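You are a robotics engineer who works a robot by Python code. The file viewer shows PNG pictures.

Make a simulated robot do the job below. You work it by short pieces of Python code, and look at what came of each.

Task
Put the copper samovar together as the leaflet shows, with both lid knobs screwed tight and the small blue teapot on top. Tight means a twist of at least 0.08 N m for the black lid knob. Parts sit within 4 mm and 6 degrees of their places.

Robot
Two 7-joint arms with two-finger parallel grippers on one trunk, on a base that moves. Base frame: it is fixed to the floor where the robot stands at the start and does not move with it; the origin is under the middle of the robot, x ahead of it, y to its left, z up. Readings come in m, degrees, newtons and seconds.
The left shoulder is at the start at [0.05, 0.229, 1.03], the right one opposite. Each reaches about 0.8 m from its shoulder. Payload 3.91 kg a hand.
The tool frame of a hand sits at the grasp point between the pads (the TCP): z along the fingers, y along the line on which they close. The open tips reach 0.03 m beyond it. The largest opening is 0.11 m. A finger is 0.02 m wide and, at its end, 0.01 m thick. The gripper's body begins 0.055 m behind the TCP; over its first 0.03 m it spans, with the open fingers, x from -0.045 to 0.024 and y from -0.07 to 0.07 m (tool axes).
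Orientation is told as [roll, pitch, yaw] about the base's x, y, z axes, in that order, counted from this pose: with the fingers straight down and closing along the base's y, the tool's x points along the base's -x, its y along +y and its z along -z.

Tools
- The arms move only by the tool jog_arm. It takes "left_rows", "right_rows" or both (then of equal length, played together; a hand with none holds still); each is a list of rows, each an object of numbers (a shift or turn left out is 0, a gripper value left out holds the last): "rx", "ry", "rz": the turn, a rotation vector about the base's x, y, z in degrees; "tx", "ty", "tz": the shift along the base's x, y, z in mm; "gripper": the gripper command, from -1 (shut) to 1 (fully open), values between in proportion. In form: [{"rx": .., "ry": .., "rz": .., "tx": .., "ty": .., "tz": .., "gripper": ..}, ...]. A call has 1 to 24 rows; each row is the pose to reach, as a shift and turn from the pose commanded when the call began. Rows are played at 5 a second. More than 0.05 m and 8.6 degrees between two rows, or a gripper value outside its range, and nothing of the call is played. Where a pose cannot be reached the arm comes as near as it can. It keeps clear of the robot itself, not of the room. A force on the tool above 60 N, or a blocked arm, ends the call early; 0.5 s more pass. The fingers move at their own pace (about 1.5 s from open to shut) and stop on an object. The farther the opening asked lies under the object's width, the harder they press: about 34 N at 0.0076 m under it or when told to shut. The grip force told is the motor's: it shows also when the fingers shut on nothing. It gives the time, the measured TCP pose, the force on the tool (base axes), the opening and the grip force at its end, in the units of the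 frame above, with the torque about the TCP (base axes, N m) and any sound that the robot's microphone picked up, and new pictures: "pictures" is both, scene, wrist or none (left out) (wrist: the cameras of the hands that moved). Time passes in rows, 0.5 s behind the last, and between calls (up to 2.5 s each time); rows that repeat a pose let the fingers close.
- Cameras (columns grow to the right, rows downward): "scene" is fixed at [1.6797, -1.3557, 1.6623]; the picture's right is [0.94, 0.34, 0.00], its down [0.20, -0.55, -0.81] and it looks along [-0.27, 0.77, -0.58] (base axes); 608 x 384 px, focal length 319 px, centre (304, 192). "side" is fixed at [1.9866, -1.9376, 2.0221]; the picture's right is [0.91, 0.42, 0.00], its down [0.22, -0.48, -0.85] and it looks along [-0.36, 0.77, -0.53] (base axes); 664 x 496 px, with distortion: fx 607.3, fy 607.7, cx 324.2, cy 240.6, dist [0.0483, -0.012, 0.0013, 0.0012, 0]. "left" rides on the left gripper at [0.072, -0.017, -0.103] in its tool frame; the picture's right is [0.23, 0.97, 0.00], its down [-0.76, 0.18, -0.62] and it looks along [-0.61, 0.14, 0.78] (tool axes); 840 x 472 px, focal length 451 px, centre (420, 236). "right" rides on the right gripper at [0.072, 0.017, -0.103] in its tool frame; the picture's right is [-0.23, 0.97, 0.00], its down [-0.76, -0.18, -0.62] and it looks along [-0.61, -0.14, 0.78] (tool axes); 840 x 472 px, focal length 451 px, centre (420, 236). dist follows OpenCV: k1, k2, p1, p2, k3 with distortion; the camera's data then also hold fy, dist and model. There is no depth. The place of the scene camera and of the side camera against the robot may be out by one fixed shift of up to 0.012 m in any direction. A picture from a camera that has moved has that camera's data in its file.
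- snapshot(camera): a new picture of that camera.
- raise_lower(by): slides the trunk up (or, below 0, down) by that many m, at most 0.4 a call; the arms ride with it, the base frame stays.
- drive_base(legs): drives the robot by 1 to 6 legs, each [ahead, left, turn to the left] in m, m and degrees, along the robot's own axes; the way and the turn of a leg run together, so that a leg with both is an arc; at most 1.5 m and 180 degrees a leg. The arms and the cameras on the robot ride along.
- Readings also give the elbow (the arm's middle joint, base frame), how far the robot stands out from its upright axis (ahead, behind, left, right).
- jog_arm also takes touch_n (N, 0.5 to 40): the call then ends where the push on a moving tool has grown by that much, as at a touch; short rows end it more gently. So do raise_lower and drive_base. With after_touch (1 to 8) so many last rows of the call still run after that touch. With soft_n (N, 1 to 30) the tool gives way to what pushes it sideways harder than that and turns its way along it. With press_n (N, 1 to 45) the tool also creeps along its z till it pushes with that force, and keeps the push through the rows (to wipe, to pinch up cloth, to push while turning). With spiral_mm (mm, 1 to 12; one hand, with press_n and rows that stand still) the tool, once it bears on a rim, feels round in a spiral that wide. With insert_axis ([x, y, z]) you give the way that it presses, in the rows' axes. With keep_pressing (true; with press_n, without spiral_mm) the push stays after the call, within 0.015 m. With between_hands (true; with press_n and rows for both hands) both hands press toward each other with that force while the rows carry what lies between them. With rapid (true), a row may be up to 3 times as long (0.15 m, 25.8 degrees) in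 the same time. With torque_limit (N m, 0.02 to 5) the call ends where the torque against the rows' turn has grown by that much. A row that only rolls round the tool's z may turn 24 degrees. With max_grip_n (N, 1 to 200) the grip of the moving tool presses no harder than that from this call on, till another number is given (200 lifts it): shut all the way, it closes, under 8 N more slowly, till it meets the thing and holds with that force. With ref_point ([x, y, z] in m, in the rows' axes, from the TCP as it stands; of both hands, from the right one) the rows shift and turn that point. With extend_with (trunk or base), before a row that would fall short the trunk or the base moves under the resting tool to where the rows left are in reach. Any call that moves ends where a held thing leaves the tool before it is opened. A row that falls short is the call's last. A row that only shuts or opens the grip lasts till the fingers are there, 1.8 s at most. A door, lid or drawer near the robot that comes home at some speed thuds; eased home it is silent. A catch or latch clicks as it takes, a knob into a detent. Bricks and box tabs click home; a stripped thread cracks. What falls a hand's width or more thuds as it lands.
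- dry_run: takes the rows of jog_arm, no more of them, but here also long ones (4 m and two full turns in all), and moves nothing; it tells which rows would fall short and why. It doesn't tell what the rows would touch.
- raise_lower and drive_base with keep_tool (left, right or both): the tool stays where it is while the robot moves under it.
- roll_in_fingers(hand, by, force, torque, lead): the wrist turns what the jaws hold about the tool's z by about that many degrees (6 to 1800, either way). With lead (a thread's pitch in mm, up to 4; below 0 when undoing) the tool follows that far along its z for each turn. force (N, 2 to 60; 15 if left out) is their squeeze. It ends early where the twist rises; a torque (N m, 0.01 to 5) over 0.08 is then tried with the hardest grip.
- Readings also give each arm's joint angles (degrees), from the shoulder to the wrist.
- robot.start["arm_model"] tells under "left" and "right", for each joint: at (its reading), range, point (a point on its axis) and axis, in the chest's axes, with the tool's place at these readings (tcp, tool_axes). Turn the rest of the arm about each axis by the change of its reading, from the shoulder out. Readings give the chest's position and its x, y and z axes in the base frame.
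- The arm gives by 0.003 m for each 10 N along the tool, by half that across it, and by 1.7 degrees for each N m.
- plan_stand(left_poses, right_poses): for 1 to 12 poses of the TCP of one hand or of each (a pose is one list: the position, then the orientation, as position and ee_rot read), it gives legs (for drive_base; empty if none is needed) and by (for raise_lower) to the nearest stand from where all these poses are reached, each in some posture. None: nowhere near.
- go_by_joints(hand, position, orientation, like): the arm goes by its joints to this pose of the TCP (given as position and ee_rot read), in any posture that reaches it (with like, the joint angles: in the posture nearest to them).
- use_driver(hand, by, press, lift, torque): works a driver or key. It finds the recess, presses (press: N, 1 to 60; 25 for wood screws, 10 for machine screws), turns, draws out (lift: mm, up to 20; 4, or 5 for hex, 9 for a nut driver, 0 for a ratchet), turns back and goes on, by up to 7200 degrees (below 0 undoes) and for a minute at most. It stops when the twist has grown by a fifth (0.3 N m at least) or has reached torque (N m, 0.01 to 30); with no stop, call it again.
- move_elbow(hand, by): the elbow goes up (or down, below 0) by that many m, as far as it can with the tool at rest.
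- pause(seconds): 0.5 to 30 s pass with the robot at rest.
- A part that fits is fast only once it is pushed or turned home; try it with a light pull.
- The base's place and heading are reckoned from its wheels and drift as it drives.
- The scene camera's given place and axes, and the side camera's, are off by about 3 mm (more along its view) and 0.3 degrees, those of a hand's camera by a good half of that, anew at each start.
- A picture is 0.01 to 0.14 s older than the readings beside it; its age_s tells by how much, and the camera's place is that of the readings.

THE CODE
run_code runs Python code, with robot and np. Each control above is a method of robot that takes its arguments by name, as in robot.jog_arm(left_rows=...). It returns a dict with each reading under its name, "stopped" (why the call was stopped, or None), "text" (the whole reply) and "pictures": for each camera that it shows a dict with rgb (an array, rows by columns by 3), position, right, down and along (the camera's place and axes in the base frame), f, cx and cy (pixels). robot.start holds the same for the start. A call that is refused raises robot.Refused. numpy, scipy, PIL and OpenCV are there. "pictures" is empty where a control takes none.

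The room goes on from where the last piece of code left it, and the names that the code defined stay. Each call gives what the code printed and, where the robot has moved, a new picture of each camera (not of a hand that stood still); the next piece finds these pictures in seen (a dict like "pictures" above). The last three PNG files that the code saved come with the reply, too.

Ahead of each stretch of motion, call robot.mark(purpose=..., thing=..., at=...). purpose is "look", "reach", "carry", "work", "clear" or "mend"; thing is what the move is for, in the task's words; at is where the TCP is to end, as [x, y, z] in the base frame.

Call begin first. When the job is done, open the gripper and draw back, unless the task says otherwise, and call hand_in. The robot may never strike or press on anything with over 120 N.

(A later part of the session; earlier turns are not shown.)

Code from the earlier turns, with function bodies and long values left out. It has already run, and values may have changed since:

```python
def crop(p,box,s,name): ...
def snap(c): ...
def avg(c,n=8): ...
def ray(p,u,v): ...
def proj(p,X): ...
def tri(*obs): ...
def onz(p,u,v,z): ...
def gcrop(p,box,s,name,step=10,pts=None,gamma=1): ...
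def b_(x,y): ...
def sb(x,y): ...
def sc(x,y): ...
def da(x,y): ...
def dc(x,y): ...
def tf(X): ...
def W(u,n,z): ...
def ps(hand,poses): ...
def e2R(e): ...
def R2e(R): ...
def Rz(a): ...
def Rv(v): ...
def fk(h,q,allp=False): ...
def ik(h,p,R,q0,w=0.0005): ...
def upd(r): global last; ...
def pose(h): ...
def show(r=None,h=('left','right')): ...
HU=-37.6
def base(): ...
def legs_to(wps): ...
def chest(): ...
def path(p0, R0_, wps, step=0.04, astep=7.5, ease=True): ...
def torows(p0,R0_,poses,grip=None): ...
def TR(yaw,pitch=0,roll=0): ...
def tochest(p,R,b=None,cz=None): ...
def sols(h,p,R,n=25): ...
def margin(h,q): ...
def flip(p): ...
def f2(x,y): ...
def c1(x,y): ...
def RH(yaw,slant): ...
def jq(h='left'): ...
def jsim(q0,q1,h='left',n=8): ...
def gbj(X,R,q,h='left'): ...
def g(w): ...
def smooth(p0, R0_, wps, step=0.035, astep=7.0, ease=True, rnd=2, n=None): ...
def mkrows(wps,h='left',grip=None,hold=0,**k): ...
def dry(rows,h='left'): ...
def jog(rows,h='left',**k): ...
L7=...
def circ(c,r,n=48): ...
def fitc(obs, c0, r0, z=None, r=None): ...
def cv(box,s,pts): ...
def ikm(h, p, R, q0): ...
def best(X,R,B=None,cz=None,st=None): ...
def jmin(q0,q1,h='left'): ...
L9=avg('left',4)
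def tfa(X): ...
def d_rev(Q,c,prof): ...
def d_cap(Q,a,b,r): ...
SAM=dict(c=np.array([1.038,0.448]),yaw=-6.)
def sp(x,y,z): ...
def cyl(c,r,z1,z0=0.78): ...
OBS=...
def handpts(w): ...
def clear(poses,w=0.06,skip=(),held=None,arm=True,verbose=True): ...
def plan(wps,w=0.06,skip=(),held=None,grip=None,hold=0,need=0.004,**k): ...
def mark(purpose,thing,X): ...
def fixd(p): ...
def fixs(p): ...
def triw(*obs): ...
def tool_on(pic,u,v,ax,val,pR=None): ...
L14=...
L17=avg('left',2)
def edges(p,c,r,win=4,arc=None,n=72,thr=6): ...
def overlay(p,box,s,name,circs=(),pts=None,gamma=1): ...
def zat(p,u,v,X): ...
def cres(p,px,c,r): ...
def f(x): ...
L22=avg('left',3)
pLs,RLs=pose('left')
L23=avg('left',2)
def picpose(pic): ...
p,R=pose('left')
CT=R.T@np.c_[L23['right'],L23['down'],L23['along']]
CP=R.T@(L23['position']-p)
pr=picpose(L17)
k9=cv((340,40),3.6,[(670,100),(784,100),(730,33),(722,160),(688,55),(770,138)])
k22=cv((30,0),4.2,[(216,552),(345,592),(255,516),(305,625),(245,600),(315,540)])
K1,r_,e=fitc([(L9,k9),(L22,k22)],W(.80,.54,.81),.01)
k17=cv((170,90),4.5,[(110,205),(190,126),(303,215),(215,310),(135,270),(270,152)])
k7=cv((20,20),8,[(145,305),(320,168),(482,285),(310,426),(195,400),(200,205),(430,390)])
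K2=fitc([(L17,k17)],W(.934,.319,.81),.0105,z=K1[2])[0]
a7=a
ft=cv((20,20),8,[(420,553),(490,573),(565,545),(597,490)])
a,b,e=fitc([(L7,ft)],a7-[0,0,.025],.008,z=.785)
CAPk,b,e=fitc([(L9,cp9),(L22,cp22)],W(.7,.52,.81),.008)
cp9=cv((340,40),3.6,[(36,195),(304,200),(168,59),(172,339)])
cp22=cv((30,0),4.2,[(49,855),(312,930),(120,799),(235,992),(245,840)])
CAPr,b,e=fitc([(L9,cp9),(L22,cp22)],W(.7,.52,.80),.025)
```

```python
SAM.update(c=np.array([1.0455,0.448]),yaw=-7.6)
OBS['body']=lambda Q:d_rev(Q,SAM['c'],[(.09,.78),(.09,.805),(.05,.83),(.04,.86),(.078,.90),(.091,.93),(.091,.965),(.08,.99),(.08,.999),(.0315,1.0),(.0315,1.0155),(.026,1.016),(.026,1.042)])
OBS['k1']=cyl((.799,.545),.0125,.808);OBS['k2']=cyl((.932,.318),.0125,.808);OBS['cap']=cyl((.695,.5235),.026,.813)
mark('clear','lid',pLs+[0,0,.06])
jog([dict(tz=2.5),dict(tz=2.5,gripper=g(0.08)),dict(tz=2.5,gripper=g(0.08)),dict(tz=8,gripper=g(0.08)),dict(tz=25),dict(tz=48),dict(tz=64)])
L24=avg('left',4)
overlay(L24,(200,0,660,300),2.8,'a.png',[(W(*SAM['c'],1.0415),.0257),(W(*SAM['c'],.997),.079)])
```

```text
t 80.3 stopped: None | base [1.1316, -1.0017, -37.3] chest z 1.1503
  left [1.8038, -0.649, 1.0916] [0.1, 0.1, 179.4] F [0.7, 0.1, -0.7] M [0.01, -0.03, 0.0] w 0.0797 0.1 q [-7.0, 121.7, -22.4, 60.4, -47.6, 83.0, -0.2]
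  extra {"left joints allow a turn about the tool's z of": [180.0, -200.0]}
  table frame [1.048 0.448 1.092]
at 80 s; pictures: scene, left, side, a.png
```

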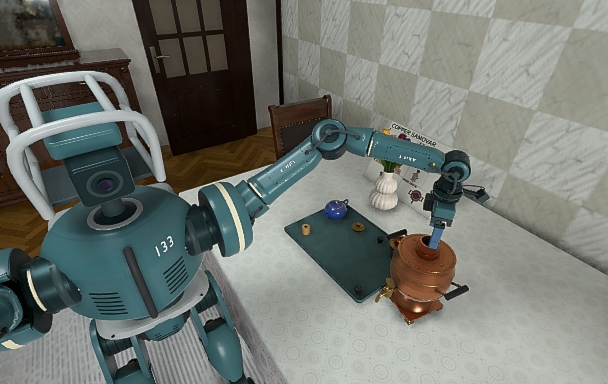

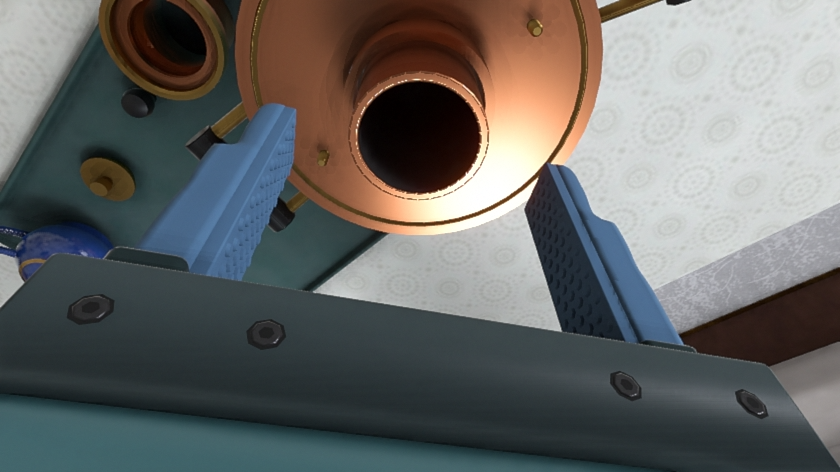

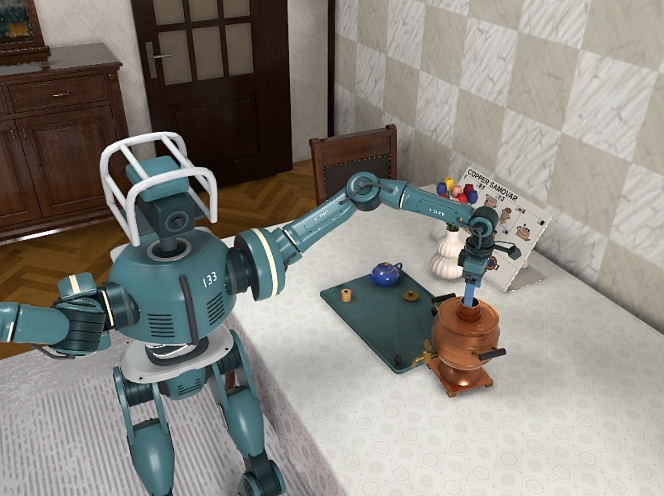

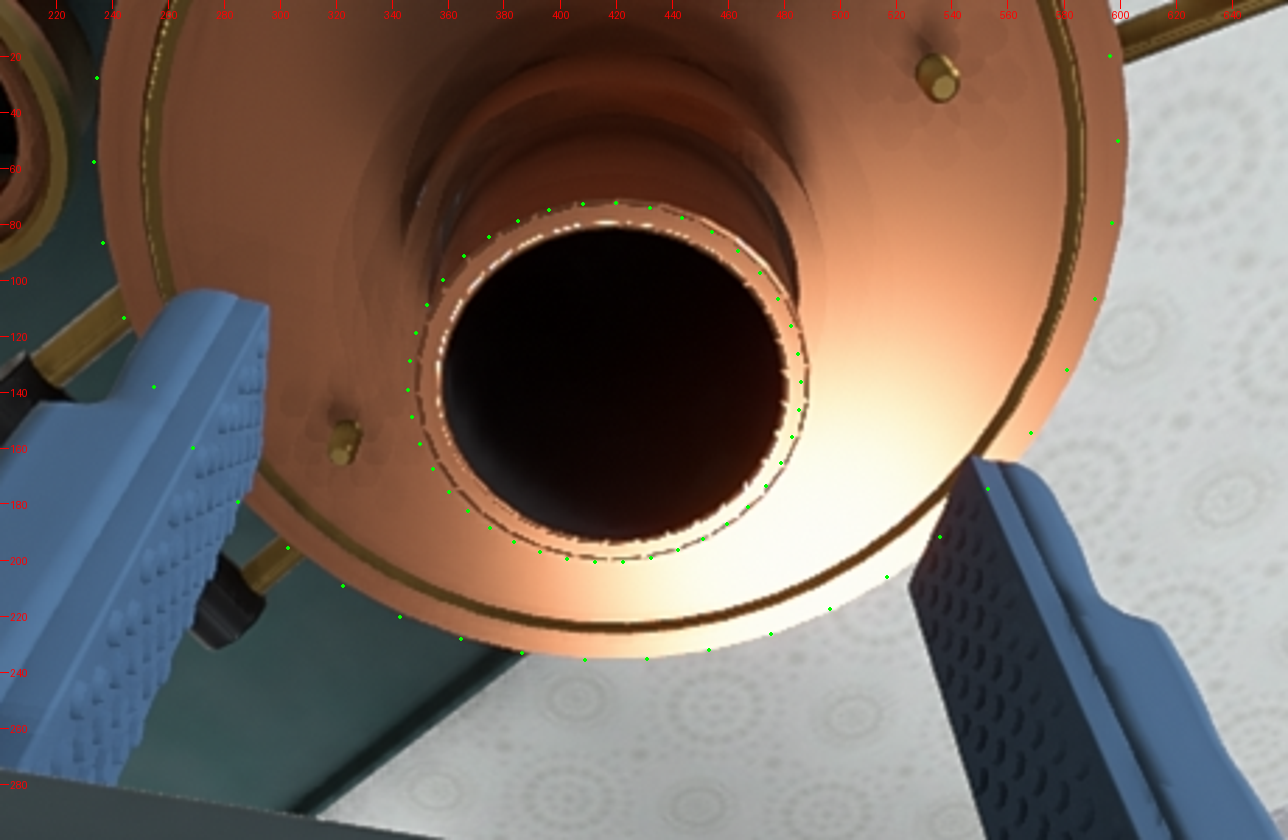

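```python
ZS=1.0062   # stud tops: tray 0.805 + (1.0314-0.8304)
STL=onz(L24,200+342/2.8,453/2.8,ZS);STR=onz(L24,200+943/2.8,87/2.8,ZS);print(tfa(STL),tfa(STR),tfa((STL+STR)/2),np.linalg.norm(STL-STR)/2,np.degrees(np.arctan2(*(STR-STL)[[1,0]]))-HU)
ec=edges(L24,W(*SAM['c'],1.0415),.0228,win=5);CHc,b,e=fitc([(L24,ec)],W(*SAM['c'],1.0415),.0228,z=1.0415);print('chimney bore',tfa(CHc),b,e)
cr9=edges(L9,W(.89,.55,.85),.043,win=12);
RK1=RH(50,90);Xh=np.r_[K1[:2],0.868]
wps=[(W(0.93,0.50,1.09),RH(42,90)),(W(0.82,0.535,1.03),RH(50,90)),(Xh+[0,0,.05],RK1),(Xh,RK1)]
rows=plan(wps,w=0.06,grip=g(0.045),step=0.032,need=0.012)
if rows:
    mark('reach','lid knob',np.r_[K1[:2],0.823]);jog(rows);L25=avg('left',4)
    overlay(L25,(360,50,490,170),8,'a.png',[(K1,.0112)],gamma=.6)
```

```text
[[0.994  0.4554 1.0062]] [[1.1006 0.4407 1.0062]] [[1.0473 0.448  1.0062]] 0.053779141528141124 -7.859415509483128
chimney bore [[1.0467 0.4474 1.0415]] 0.02259636708618881 0.4585415885716818
clearance {'body': (0.019, 3), 'k1': (0.035, 15), 'crown': (0.015, 14)} q end [  40.  107. -100.   53.  -37.   58.  -22.]
15 rows: every row is in reach
t 83.8 stopped: None | base [1.1316, -1.0017, -37.3] chest z 1.1503
  left [1.6642, -0.4218, 0.8671] [-0.2, -0.1, -167.8] F [0.2, 0.1, -0.7] M [0.01, -0.02, -0.02] w 0.0446 0.0 q [41.8, 107.0, -100.8, 53.1, -38.1, 58.1, -21.7]
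  extra {"left joints allow a turn about the tool's z of": [160.0, -210.0]}
  table frame [0.799 0.543 0.867]
at 84 s; pictures: scene, left, side, a.png
```

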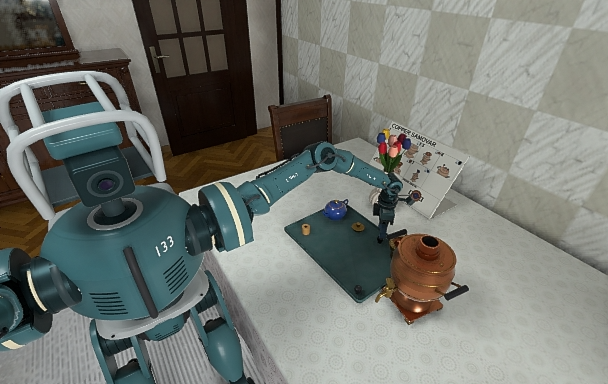

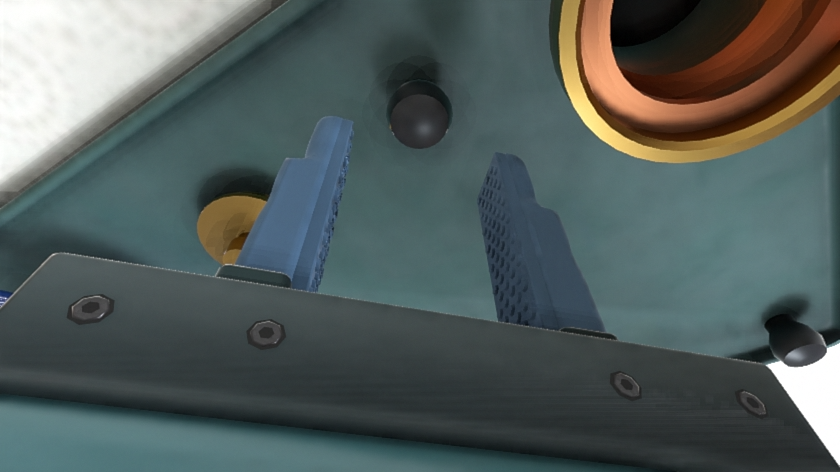

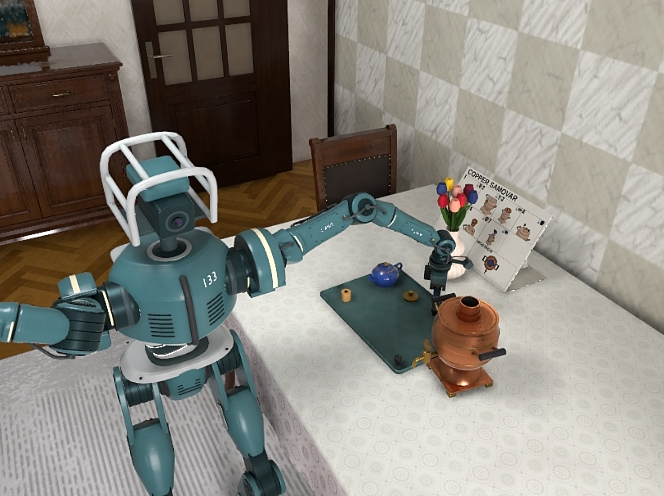

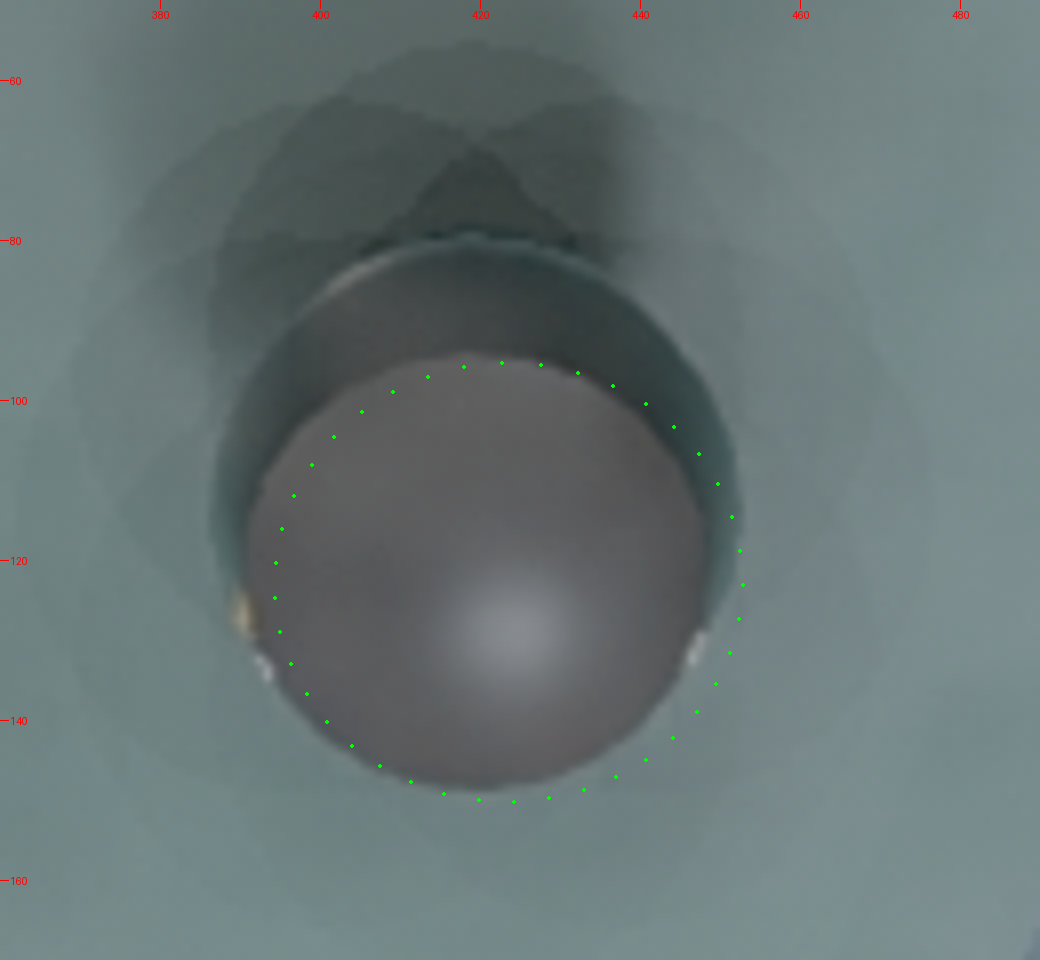

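```python
k25=cv((360,50),8,[(246,570),(706,560),(475,352),(475,792),(310,415),(645,415),(640,725),(315,730)])
K1b,r_,e=fitc([(L25,k25)],K1,.011,z=0.808);print(tfa(K1b),r_,e);a,b,e=fitc([(L25,k25),(L9,k9),(L22,k22)],K1,.011);print(tfa(a),b,e)
cr22=cv((30,0),4.2,[(112,185),(260,20),(140,75),(180,350),(330,480),(480,522),(570,503)]);cr25=[(579,35),(590,90),(630,133),(690,149),(760,135),(820,100)]
CR,crr,e=fitc([(L22,cr22),(L25,cr25)],W(.89,.55,.85),.04);print('crown inner lip',tfa(CR),crr,e)
cro22=cv((30,0),4.2,[(56,160),(90,310),(230,470),(480,563),(610,530)]);cro25=[(558,35),(572,100),(615,147),(680,163),(760,147),(830,105)]
CRo,cro,e=fitc([(L22,cro22),(L25,cro25)],CR,.047);print('crown outer',tfa(CRo),cro,e)
OBS['crown']=lambda Q:d_rev(Q,tfa(CRo)[0,:2],[(.037,.78),(.037,.83),(cro,.838),(cro,max(CRo[2],CR[2])+.002)])
Xk=np.r_[K1b[:2],0.823]
rows=plan([(Xk+[0,0,.02],RK1),(Xk,RK1)],w=0.04,grip=g(0.04),skip=('k1',),step=0.013,hold=1)
if rows:
    mark('reach','lid knob',Xk);jog(rows);print(tfa(pose('left')[0]),tfa(Xk))
    L26=snap('left');overlay(L26,(330,100,510,240),6,'a.png',[(K1b,.011)],gamma=.6)
```

```text
[[0.7981 0.5463 0.808 ]] 0.011133379734512023 0.24900054201061134
[[0.7983 0.5459 0.8074]] 0.011178373439716364 1.3014284816667234
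crown inner lip [[0.8926 0.5516 0.8451]] 0.039569547305282296 2.471303264477509
crown outer [[0.891  0.5538 0.848 ]] 0.043987240222463635 1.014331417916428
clearance {'table': (0.008, 6), 'crown': (0.018, 3)} q end [  45.  101. -111.   47.  -30.   55.  -26.]
7 rows: every row is in reach
t 85.2 stopped: None | base [1.1316, -1.0017, -37.3] chest z 1.1503
  left [1.6662, -0.4186, 0.8238] [0.4, 0.0, -168.0] F [-0.3, 0.5, -0.2] M [-0.01, 0.0, 0.04] w 0.0398 0.2 q [44.8, 100.0, -111.9, 46.1, -28.4, 55.3, -27.4]
  extra {"left joints allow a turn about the tool's z of": [150.0, -200.0]}
  table frame [0.798 0.547 0.824]
[[0.7982 0.5471 0.8238]] [[0.7981 0.5463 0.823 ]]
at 85 s; pictures: scene, left, side, a.png
```

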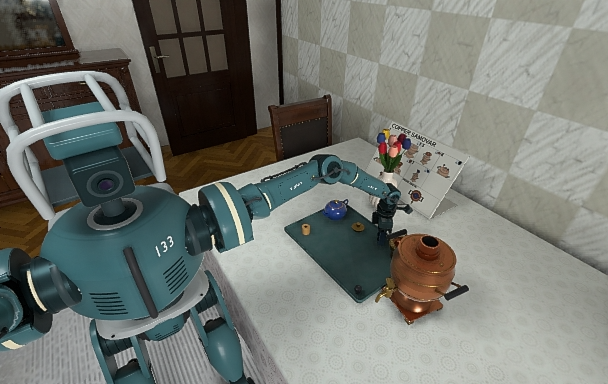

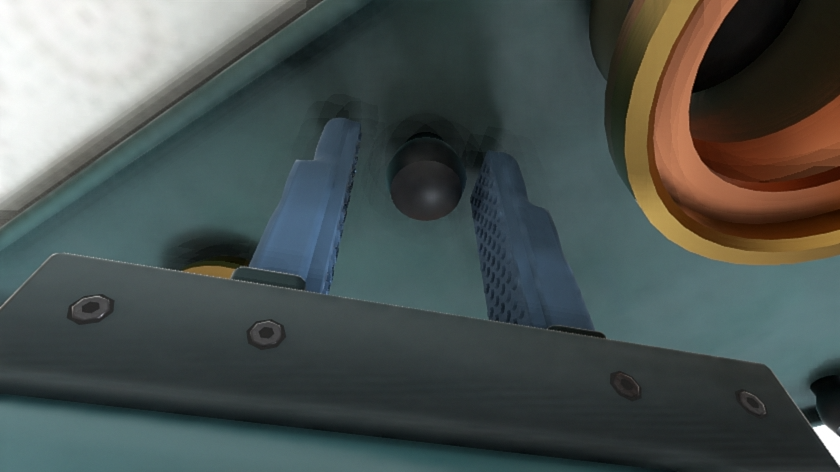

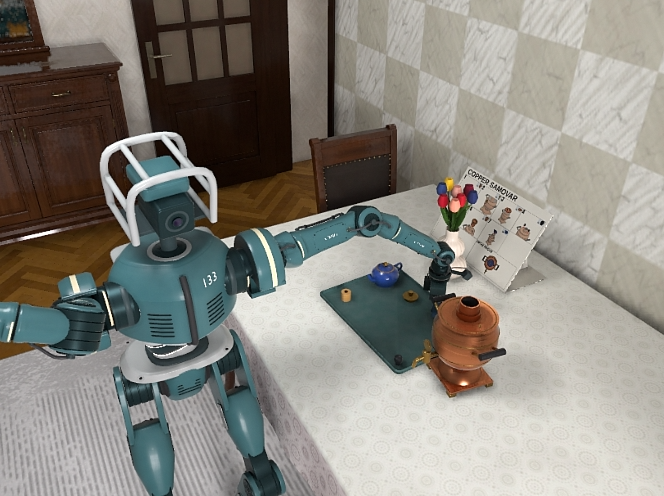

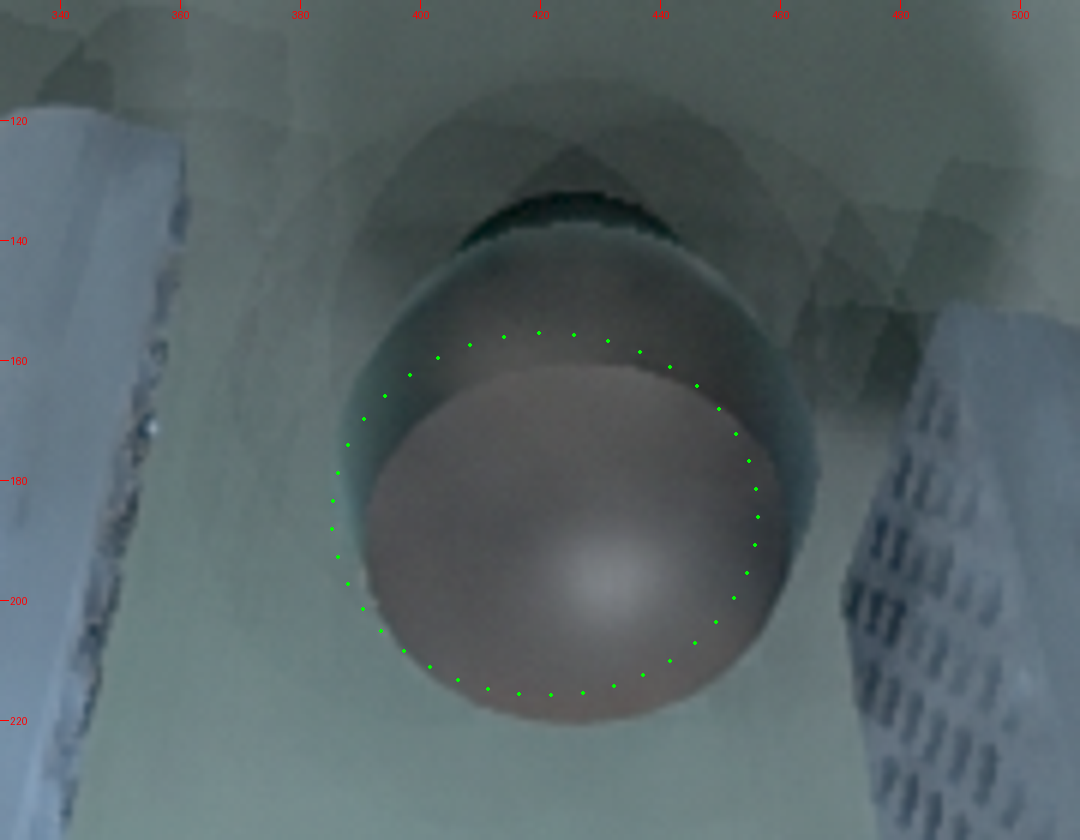

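```python
def intool(pic,px,r,z0):
    p,R=picpose(pic);c,_,e=fitc([(pic,px)],p+R@[0,0,z0],r,r=r);return R.T@(c-p),e
k26=cv((330,100),6,[(365,540),(795,545),(578,365),(578,724),(425,418),(730,420),(735,668),(420,665)])
t,e=intool(L26,k26,.01115,.016);print(t,e)
p,R=pose('left');d=R@np.array([t[0],t[1],0])*1000;print(d)
rw=dict(tx=float(d[0]),ty=float(d[1]),tz=-0.5)
mark('reach','lid knob',p)
jog([dict(rw),dict(rw),dict(rw,gripper=g(0.016))]+[dict(rw,gripper=g(0.016))]*3)
L27=avg('left',3);gcrop(L27,(330,100,510,240),6,'a.png',gamma=.6)
```

```text
[-0.0026  0.0026  0.0157] 0.2714037982644414
[-2.0348 -3.1098  0.0183]
t 87.1 stopped: None | base [1.1316, -1.0017, -37.3] chest z 1.1503
  left [1.6631, -0.4212, 0.8234] [0.4, 0.0, -167.9] F [0.5, 0.0, 0.3] M [0.02, 0.04, 0.03] w 0.0243 29.1 q [44.4, 100.8, -111.1, 48.0, -29.3, 54.4, -26.5]
  extra {'left_mean force': [-0.16, 0.05, -0.21], 'right_mean force': [0.16, 0.12, -0.01], "left joints allow a turn about the tool's z of": [150.0, -200.0]}
  table frame [0.797 0.543 0.823]
at 87 s; pictures: scene, left, side, a.png
```

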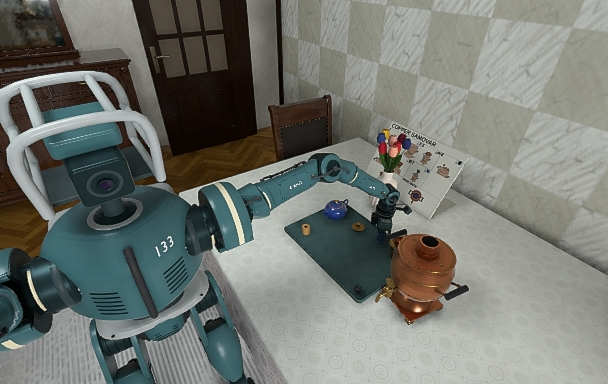

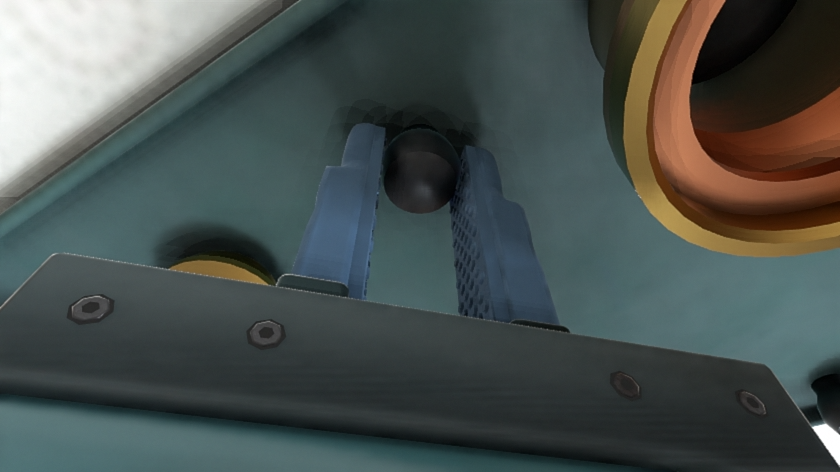

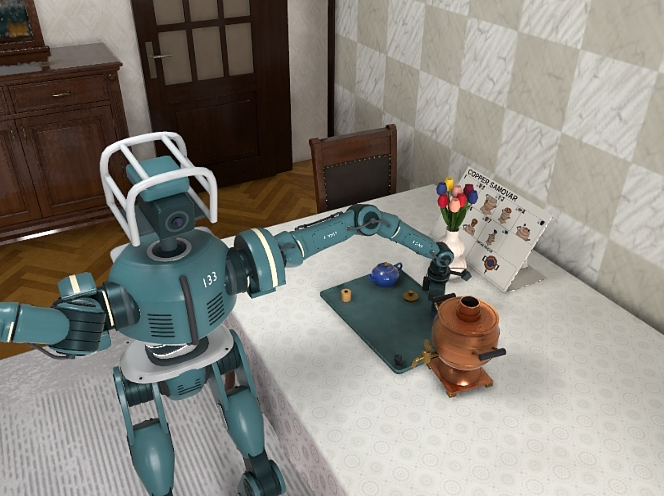

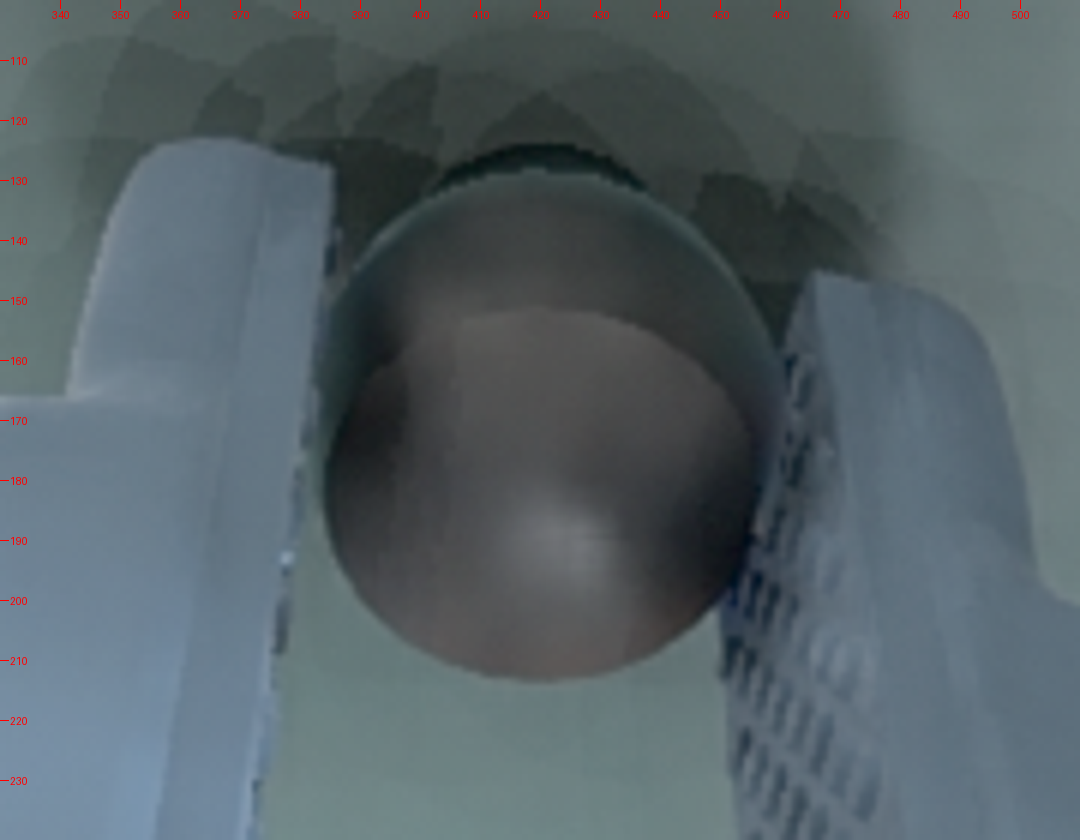

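```python
k27=cv((330,100),6,[(324,490),(757,490),(540,306),(545,685),(385,625),(700,625),(690,360)])
kt,e=intool(L27,k27,.01115,.016);print(kt,e)
heldN=np.array([[.0125*np.cos(t),.0125*np.sin(t),z] for t in np.arange(8)*np.pi/4 for z in(.024,.0384)])
OBS.pop('k1')
p,R=pose('left');RS=RH(-7.8,90);Xh=np.r_[STL[:2],1.072]
wps=[(p+[0,0,.06],R),(W(0.81,0.535,1.0),RH(42,90)),(W(0.88,0.50,1.075),RH(20,90)),(Xh+[0,0,.008],RS),(Xh,RS)]
rows=plan(wps,w=0.025,held=heldN,skip=('table',),step=0.028,need=0.008,hold=1)
if rows:
    mark('carry','lid knob',np.r_[STL[:2],1.042]);jog(rows);L28=avg('left',4)
    overlay(L28,(250,0,590,260),3.6,'a.png',[(CHc,.0226),(STL,.002)],gamma=.7)
```

```text
[ 0.0003 -0.0001  0.0148] 0.29328720323329843
clearance {'body': (0.014, 17), 'crown': (0.024, 1)} q end [ 13. 119. -37.  69. -55.  82. -44.]
18 rows: every row is in reach
t 90.9 stopped: None | base [1.1316, -1.0017, -37.3] chest z 1.1533
  left [1.7669, -0.6095, 1.0724] [0.0, 0.1, 134.7] F [-0.2, 0.3, -0.1] M [0.01, -0.01, 0.03] w 0.0243 28.8 q [15.5, 117.2, -35.9, 68.8, -58.9, 83.7, -43.0]
  extra {"left joints allow a turn about the tool's z of": [130.0, -260.0]}
  table frame [0.994 0.457 1.072]
at 91 s; pictures: scene, left, side, a.png
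```

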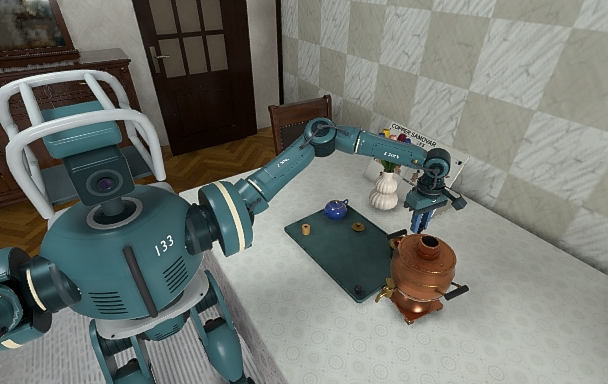

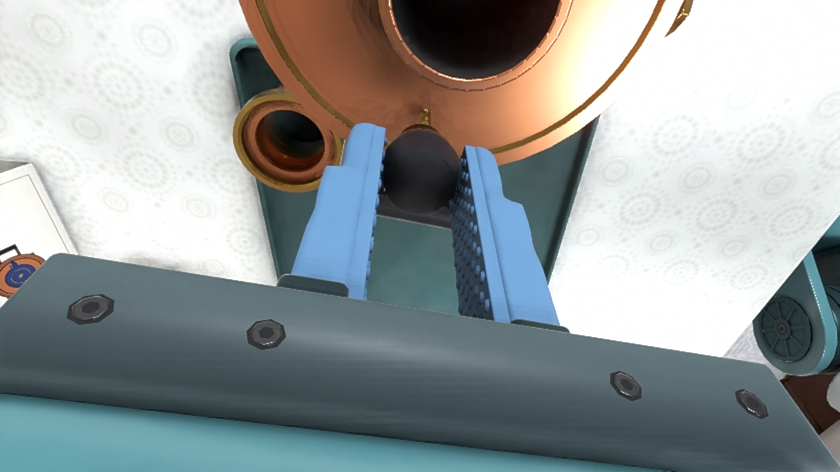

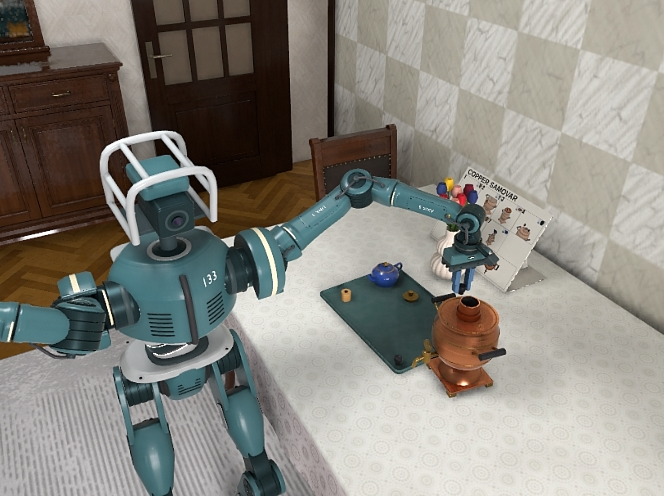

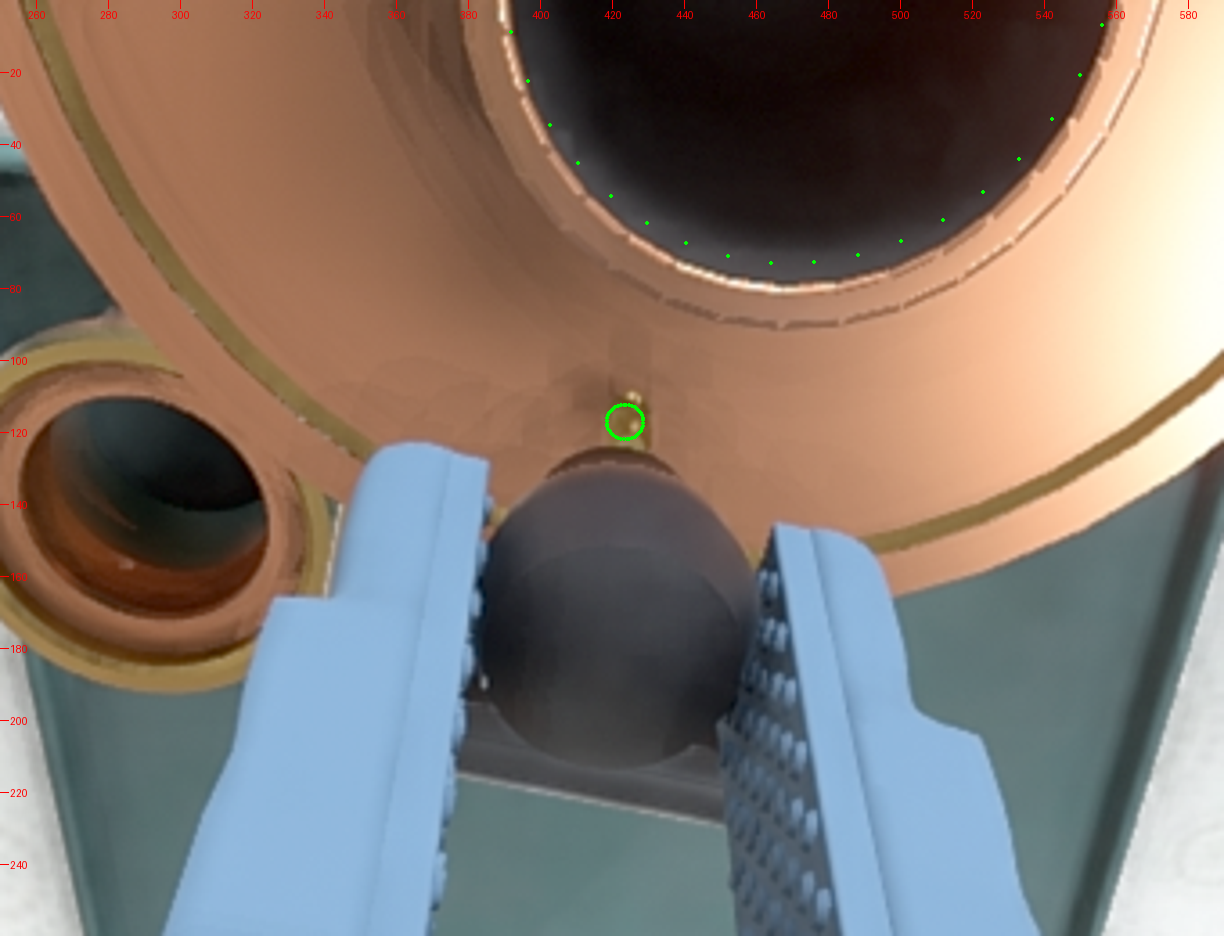

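```python
def boreshift(pic,guess,win=7,zfix=None):
    c=guess
    for w in (win,3):
        ec=edges(pic,c,.0226,win=w,n=120,arc=lambda a:a[1]<255);c,b,e=fitc([(pic,ec)],c,.0226,r=.0226,z=zfix)
    return c,e,len(ec)
c24,e,n_=boreshift(L24,CHc);print('L24',tfa(c24),e,n_)
c28,e,n_=boreshift(L28,CHc+[-.001,.001,0]);print('L28',tfa(c28),e,n_)
c28z,e,n_=boreshift(L28,c28,zfix=c24[2]);print('L28 z fixed',tfa(c28z),e)
p,R=picpose(L28)
for c in (c28,c28z):
    S_=STL+(c-c24);print(tfa(S_),'px',proj(L28,S_),proj(L28,S_-[0,0,.009]),'tool',R.T@(S_-p))
gcrop(L28,(400,95,450,135),20,'a.png',step=5,pts=proj(L28,np.vstack([circ(S_,.0017,16),circ(S_-[0,0,.009],.0022,16)])),gamma=1.3)
gcrop(L24,(305,140,340,175),20,'b.png',step=5,pts=proj(L24,np.vstack([circ(STL,.0017,16),circ(STL-[0,0,.009],.0022,16)])),gamma=1.0)
```

```text
L24 [[1.0466 0.4474 1.0413]] 0.4877797791492044 120
L28 [[1.0449 0.4469 1.0414]] 0.38198923641773697 55
L28 z fixed [[1.0449 0.4469 1.0413]] 0.3854872383179846
[[0.9923 0.4549 1.0063]] px [424.4861 121.5695] [424.3286 112.307 ] tool [-0.0012  0.002   0.0645]
[[0.9922 0.4549 1.0062]] px [424.486  121.5665] [424.3286 112.308 ] tool [-0.0013  0.0021  0.0645]
at 91 s; pictures: a.png, b.png
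```

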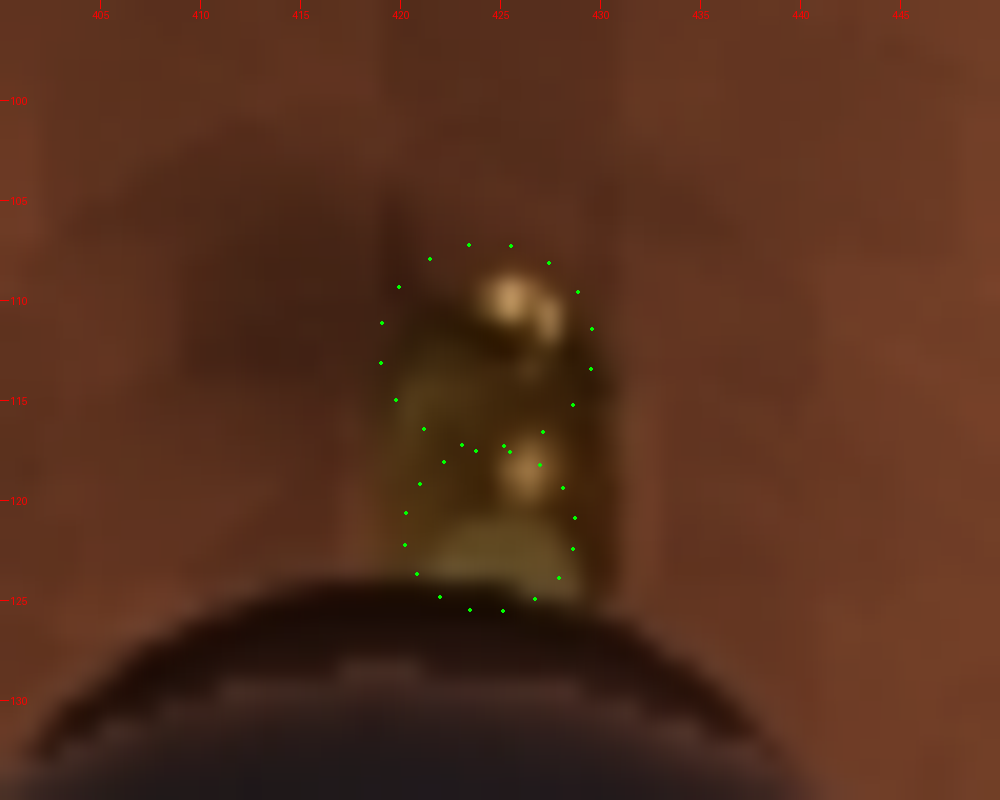

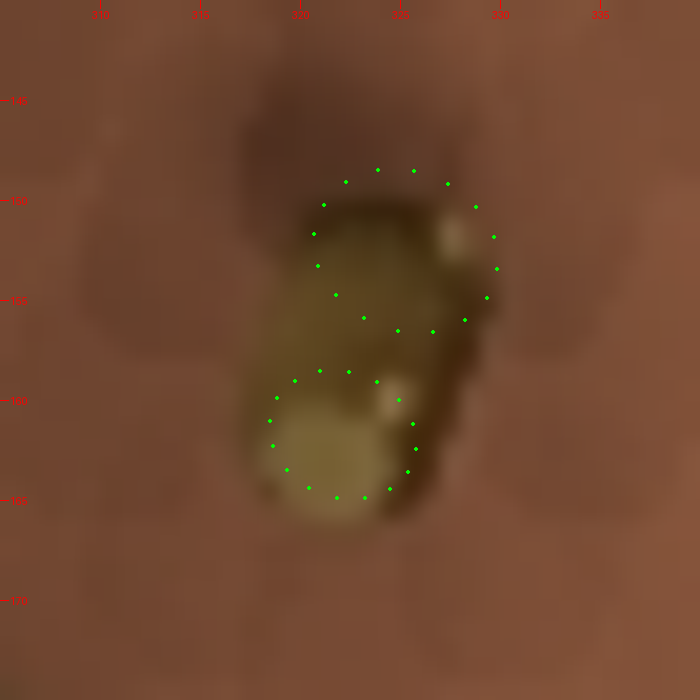

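```python
def shifted(pic,d): q=dict(pic);q['position']=pic['position']-d;return q
STL,e=triw((L24,321.8,163.2),(shifted(L28,c28-c24),425.2,124.2));print(tfa(STL),e)
STLrel=STL-c24
ftpx=[(402,132),(410,126),(419,124),(428,125.3),(438,132)]
p,R=picpose(L28);kf,b,e=fitc([(L28,ftpx)],p+R@[0,0,.038],.0076,z=p[2]-0.038);kf=R.T@(kf-p);print('foot in tool',kf,b,e)
kax=np.array([(kf[0]+kt[0])/2,(kf[1]+kt[1])/2,0.038])
d=(c28+STLrel)-(p+R@kax);print(d)
dx,dy,dz=[float(v*1000) for v in d]
mark('carry','lid knob',np.r_[STL[:2],1.042])
jog([dict(tx=dx*f,ty=dy*f,tz=(dz+3.5)*z) for f,z in[(.7,.25),(1,.55),(1,.85),(1,1),(1,1)]])
L29=avg('left',3);c29,e,n_=boreshift(L29,c28);p,R=picpose(L29);print(tfa(c29),e,n_);d=(c29+STLrel)-(p+R@kax);print('left to go',d*1000)
overlay(L29,(250,0,590,260),3.6,'a.png',[(c29,.0226)],gamma=.7)
```

```text
[[0.9929 0.4549 1.0058]] [-0.4  0.2  0.2 -0.3]
foot in tool [ 0.0015 -0.0004  0.038 ] 0.00784498908299644 0.022564083038400365
[-0.0043  0.0002 -0.0269]
t 92.0 stopped: None | base [1.1316, -1.0017, -37.3] chest z 1.1533
  left [1.7614, -0.6103, 1.0486] [0.1, 0.1, 134.7] F [0.0, 0.0, 0.3] M [0.0, 0.03, 0.01] w 0.0243 29.3 q [17.8, 116.6, -40.4, 71.9, -59.2, 80.1, -42.0]
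  extra {"left joints allow a turn about the tool's z of": [130.0, -260.0]}
  table frame [0.991 0.453 1.049]
[[1.0476 0.4467 1.0435]] 0.6305733846309639 55
left to go [ 1.5275 -0.0382 -0.5694]
at 92 s; pictures: scene, left, side, a.png
```

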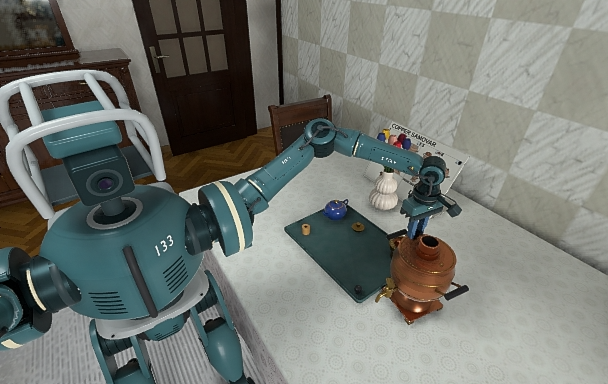

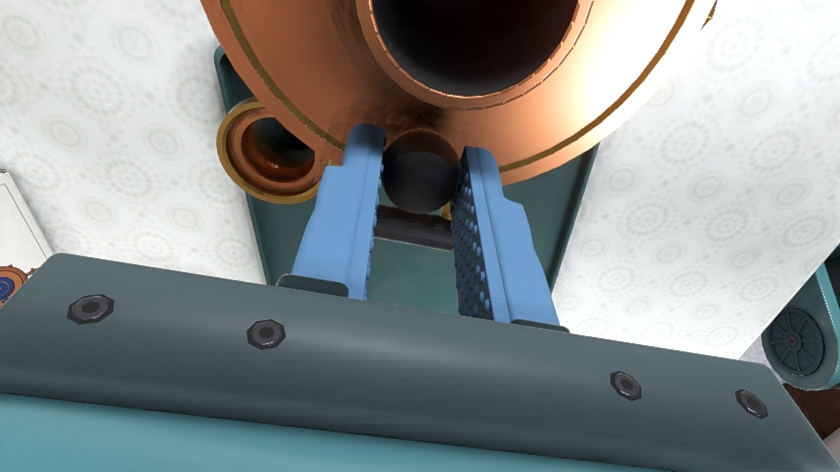

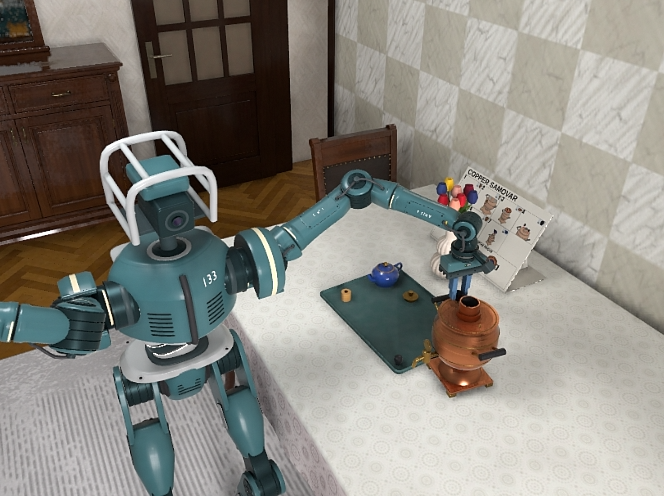

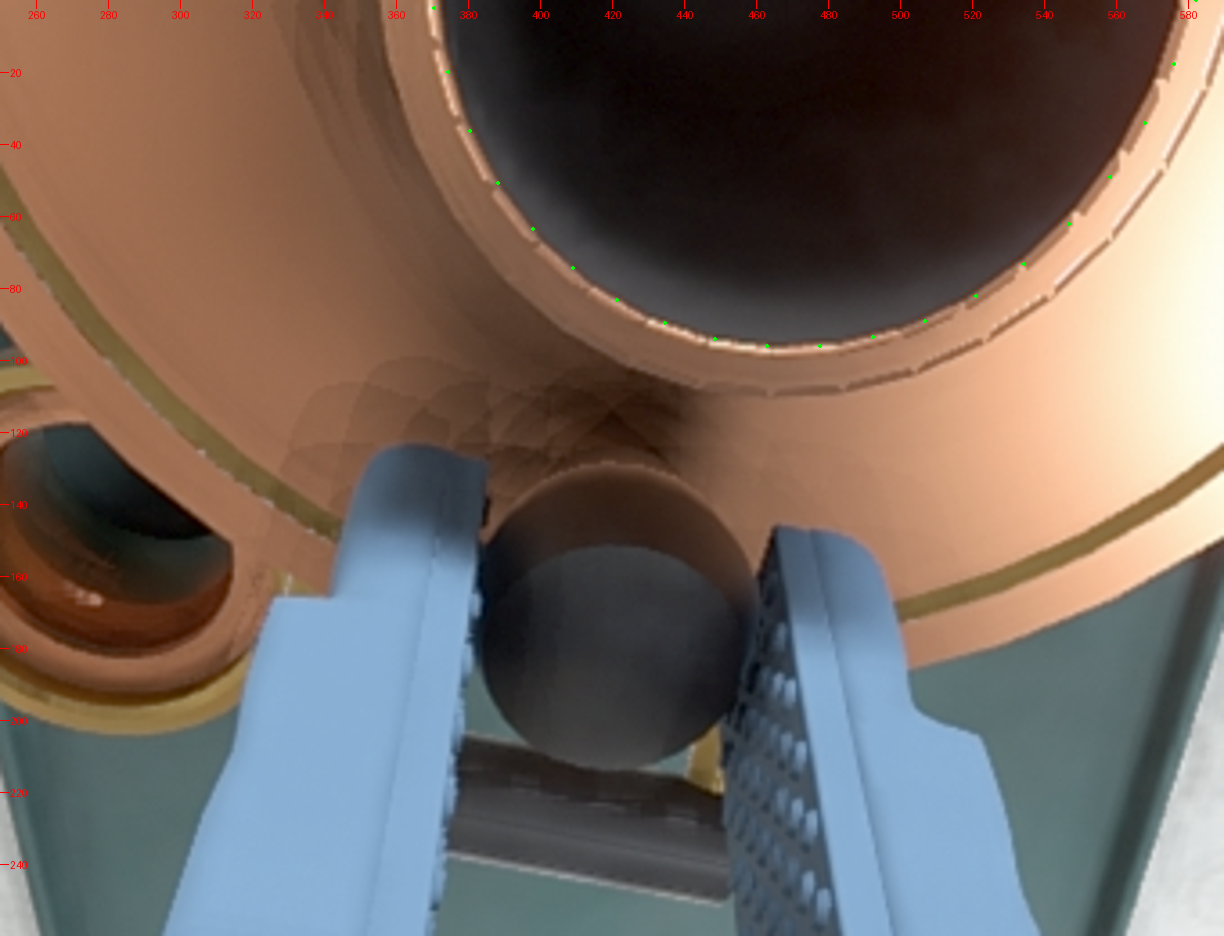

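```python
mark('work','lid knob',np.r_[STL[:2],1.038])
jog([dict(tx=1.3,ty=0,tz=0),dict(tx=1.3,tz=-.5)]+[dict(tx=1.3,tz=-1.5-1.3*i) for i in range(11)],touch_n=3.0)
L30=avg('left',3);c30,e,n_=boreshift(L30,c29);p,R=picpose(L30);print(tfa(c30),e,n_);d=(c30+STLrel)-(p+R@kax);print('stud top minus knob foot',d*1000)
```

```text
t 94.8 stopped: stopped in row 11 (left hand): the force on the tool changed by as much as was asked; the commanded pose now lies on the row's line, as far along as the tool got | base [1.1316, -1.0017, -37.3] chest z 1.1532
  left [1.7633, -0.6097, 1.0403] [0.1, 0.2, 134.7] F [0.4, 0.4, -0.7] M [-0.03, 0.0, 0.01] w 0.0243 28.9 q [17.7, 116.0, -40.9, 71.9, -59.4, 79.2, -42.0]
  extra {"left joints allow a turn about the tool's z of": [130.0, -260.0], 'stopped in row 11 (left hand)': "the force on the tool changed by as much as was asked; the commanded pose now lies on the row's line, as far along as the tool got"}
  table frame [0.992 0.455 1.04 ]
[[1.0476 0.4467 1.0435]] 0.8456449927016361 59
stud top minus knob foot [ 0.1546 -0.2086  6.5336]
at 95 s; pictures: scene, left, side
```

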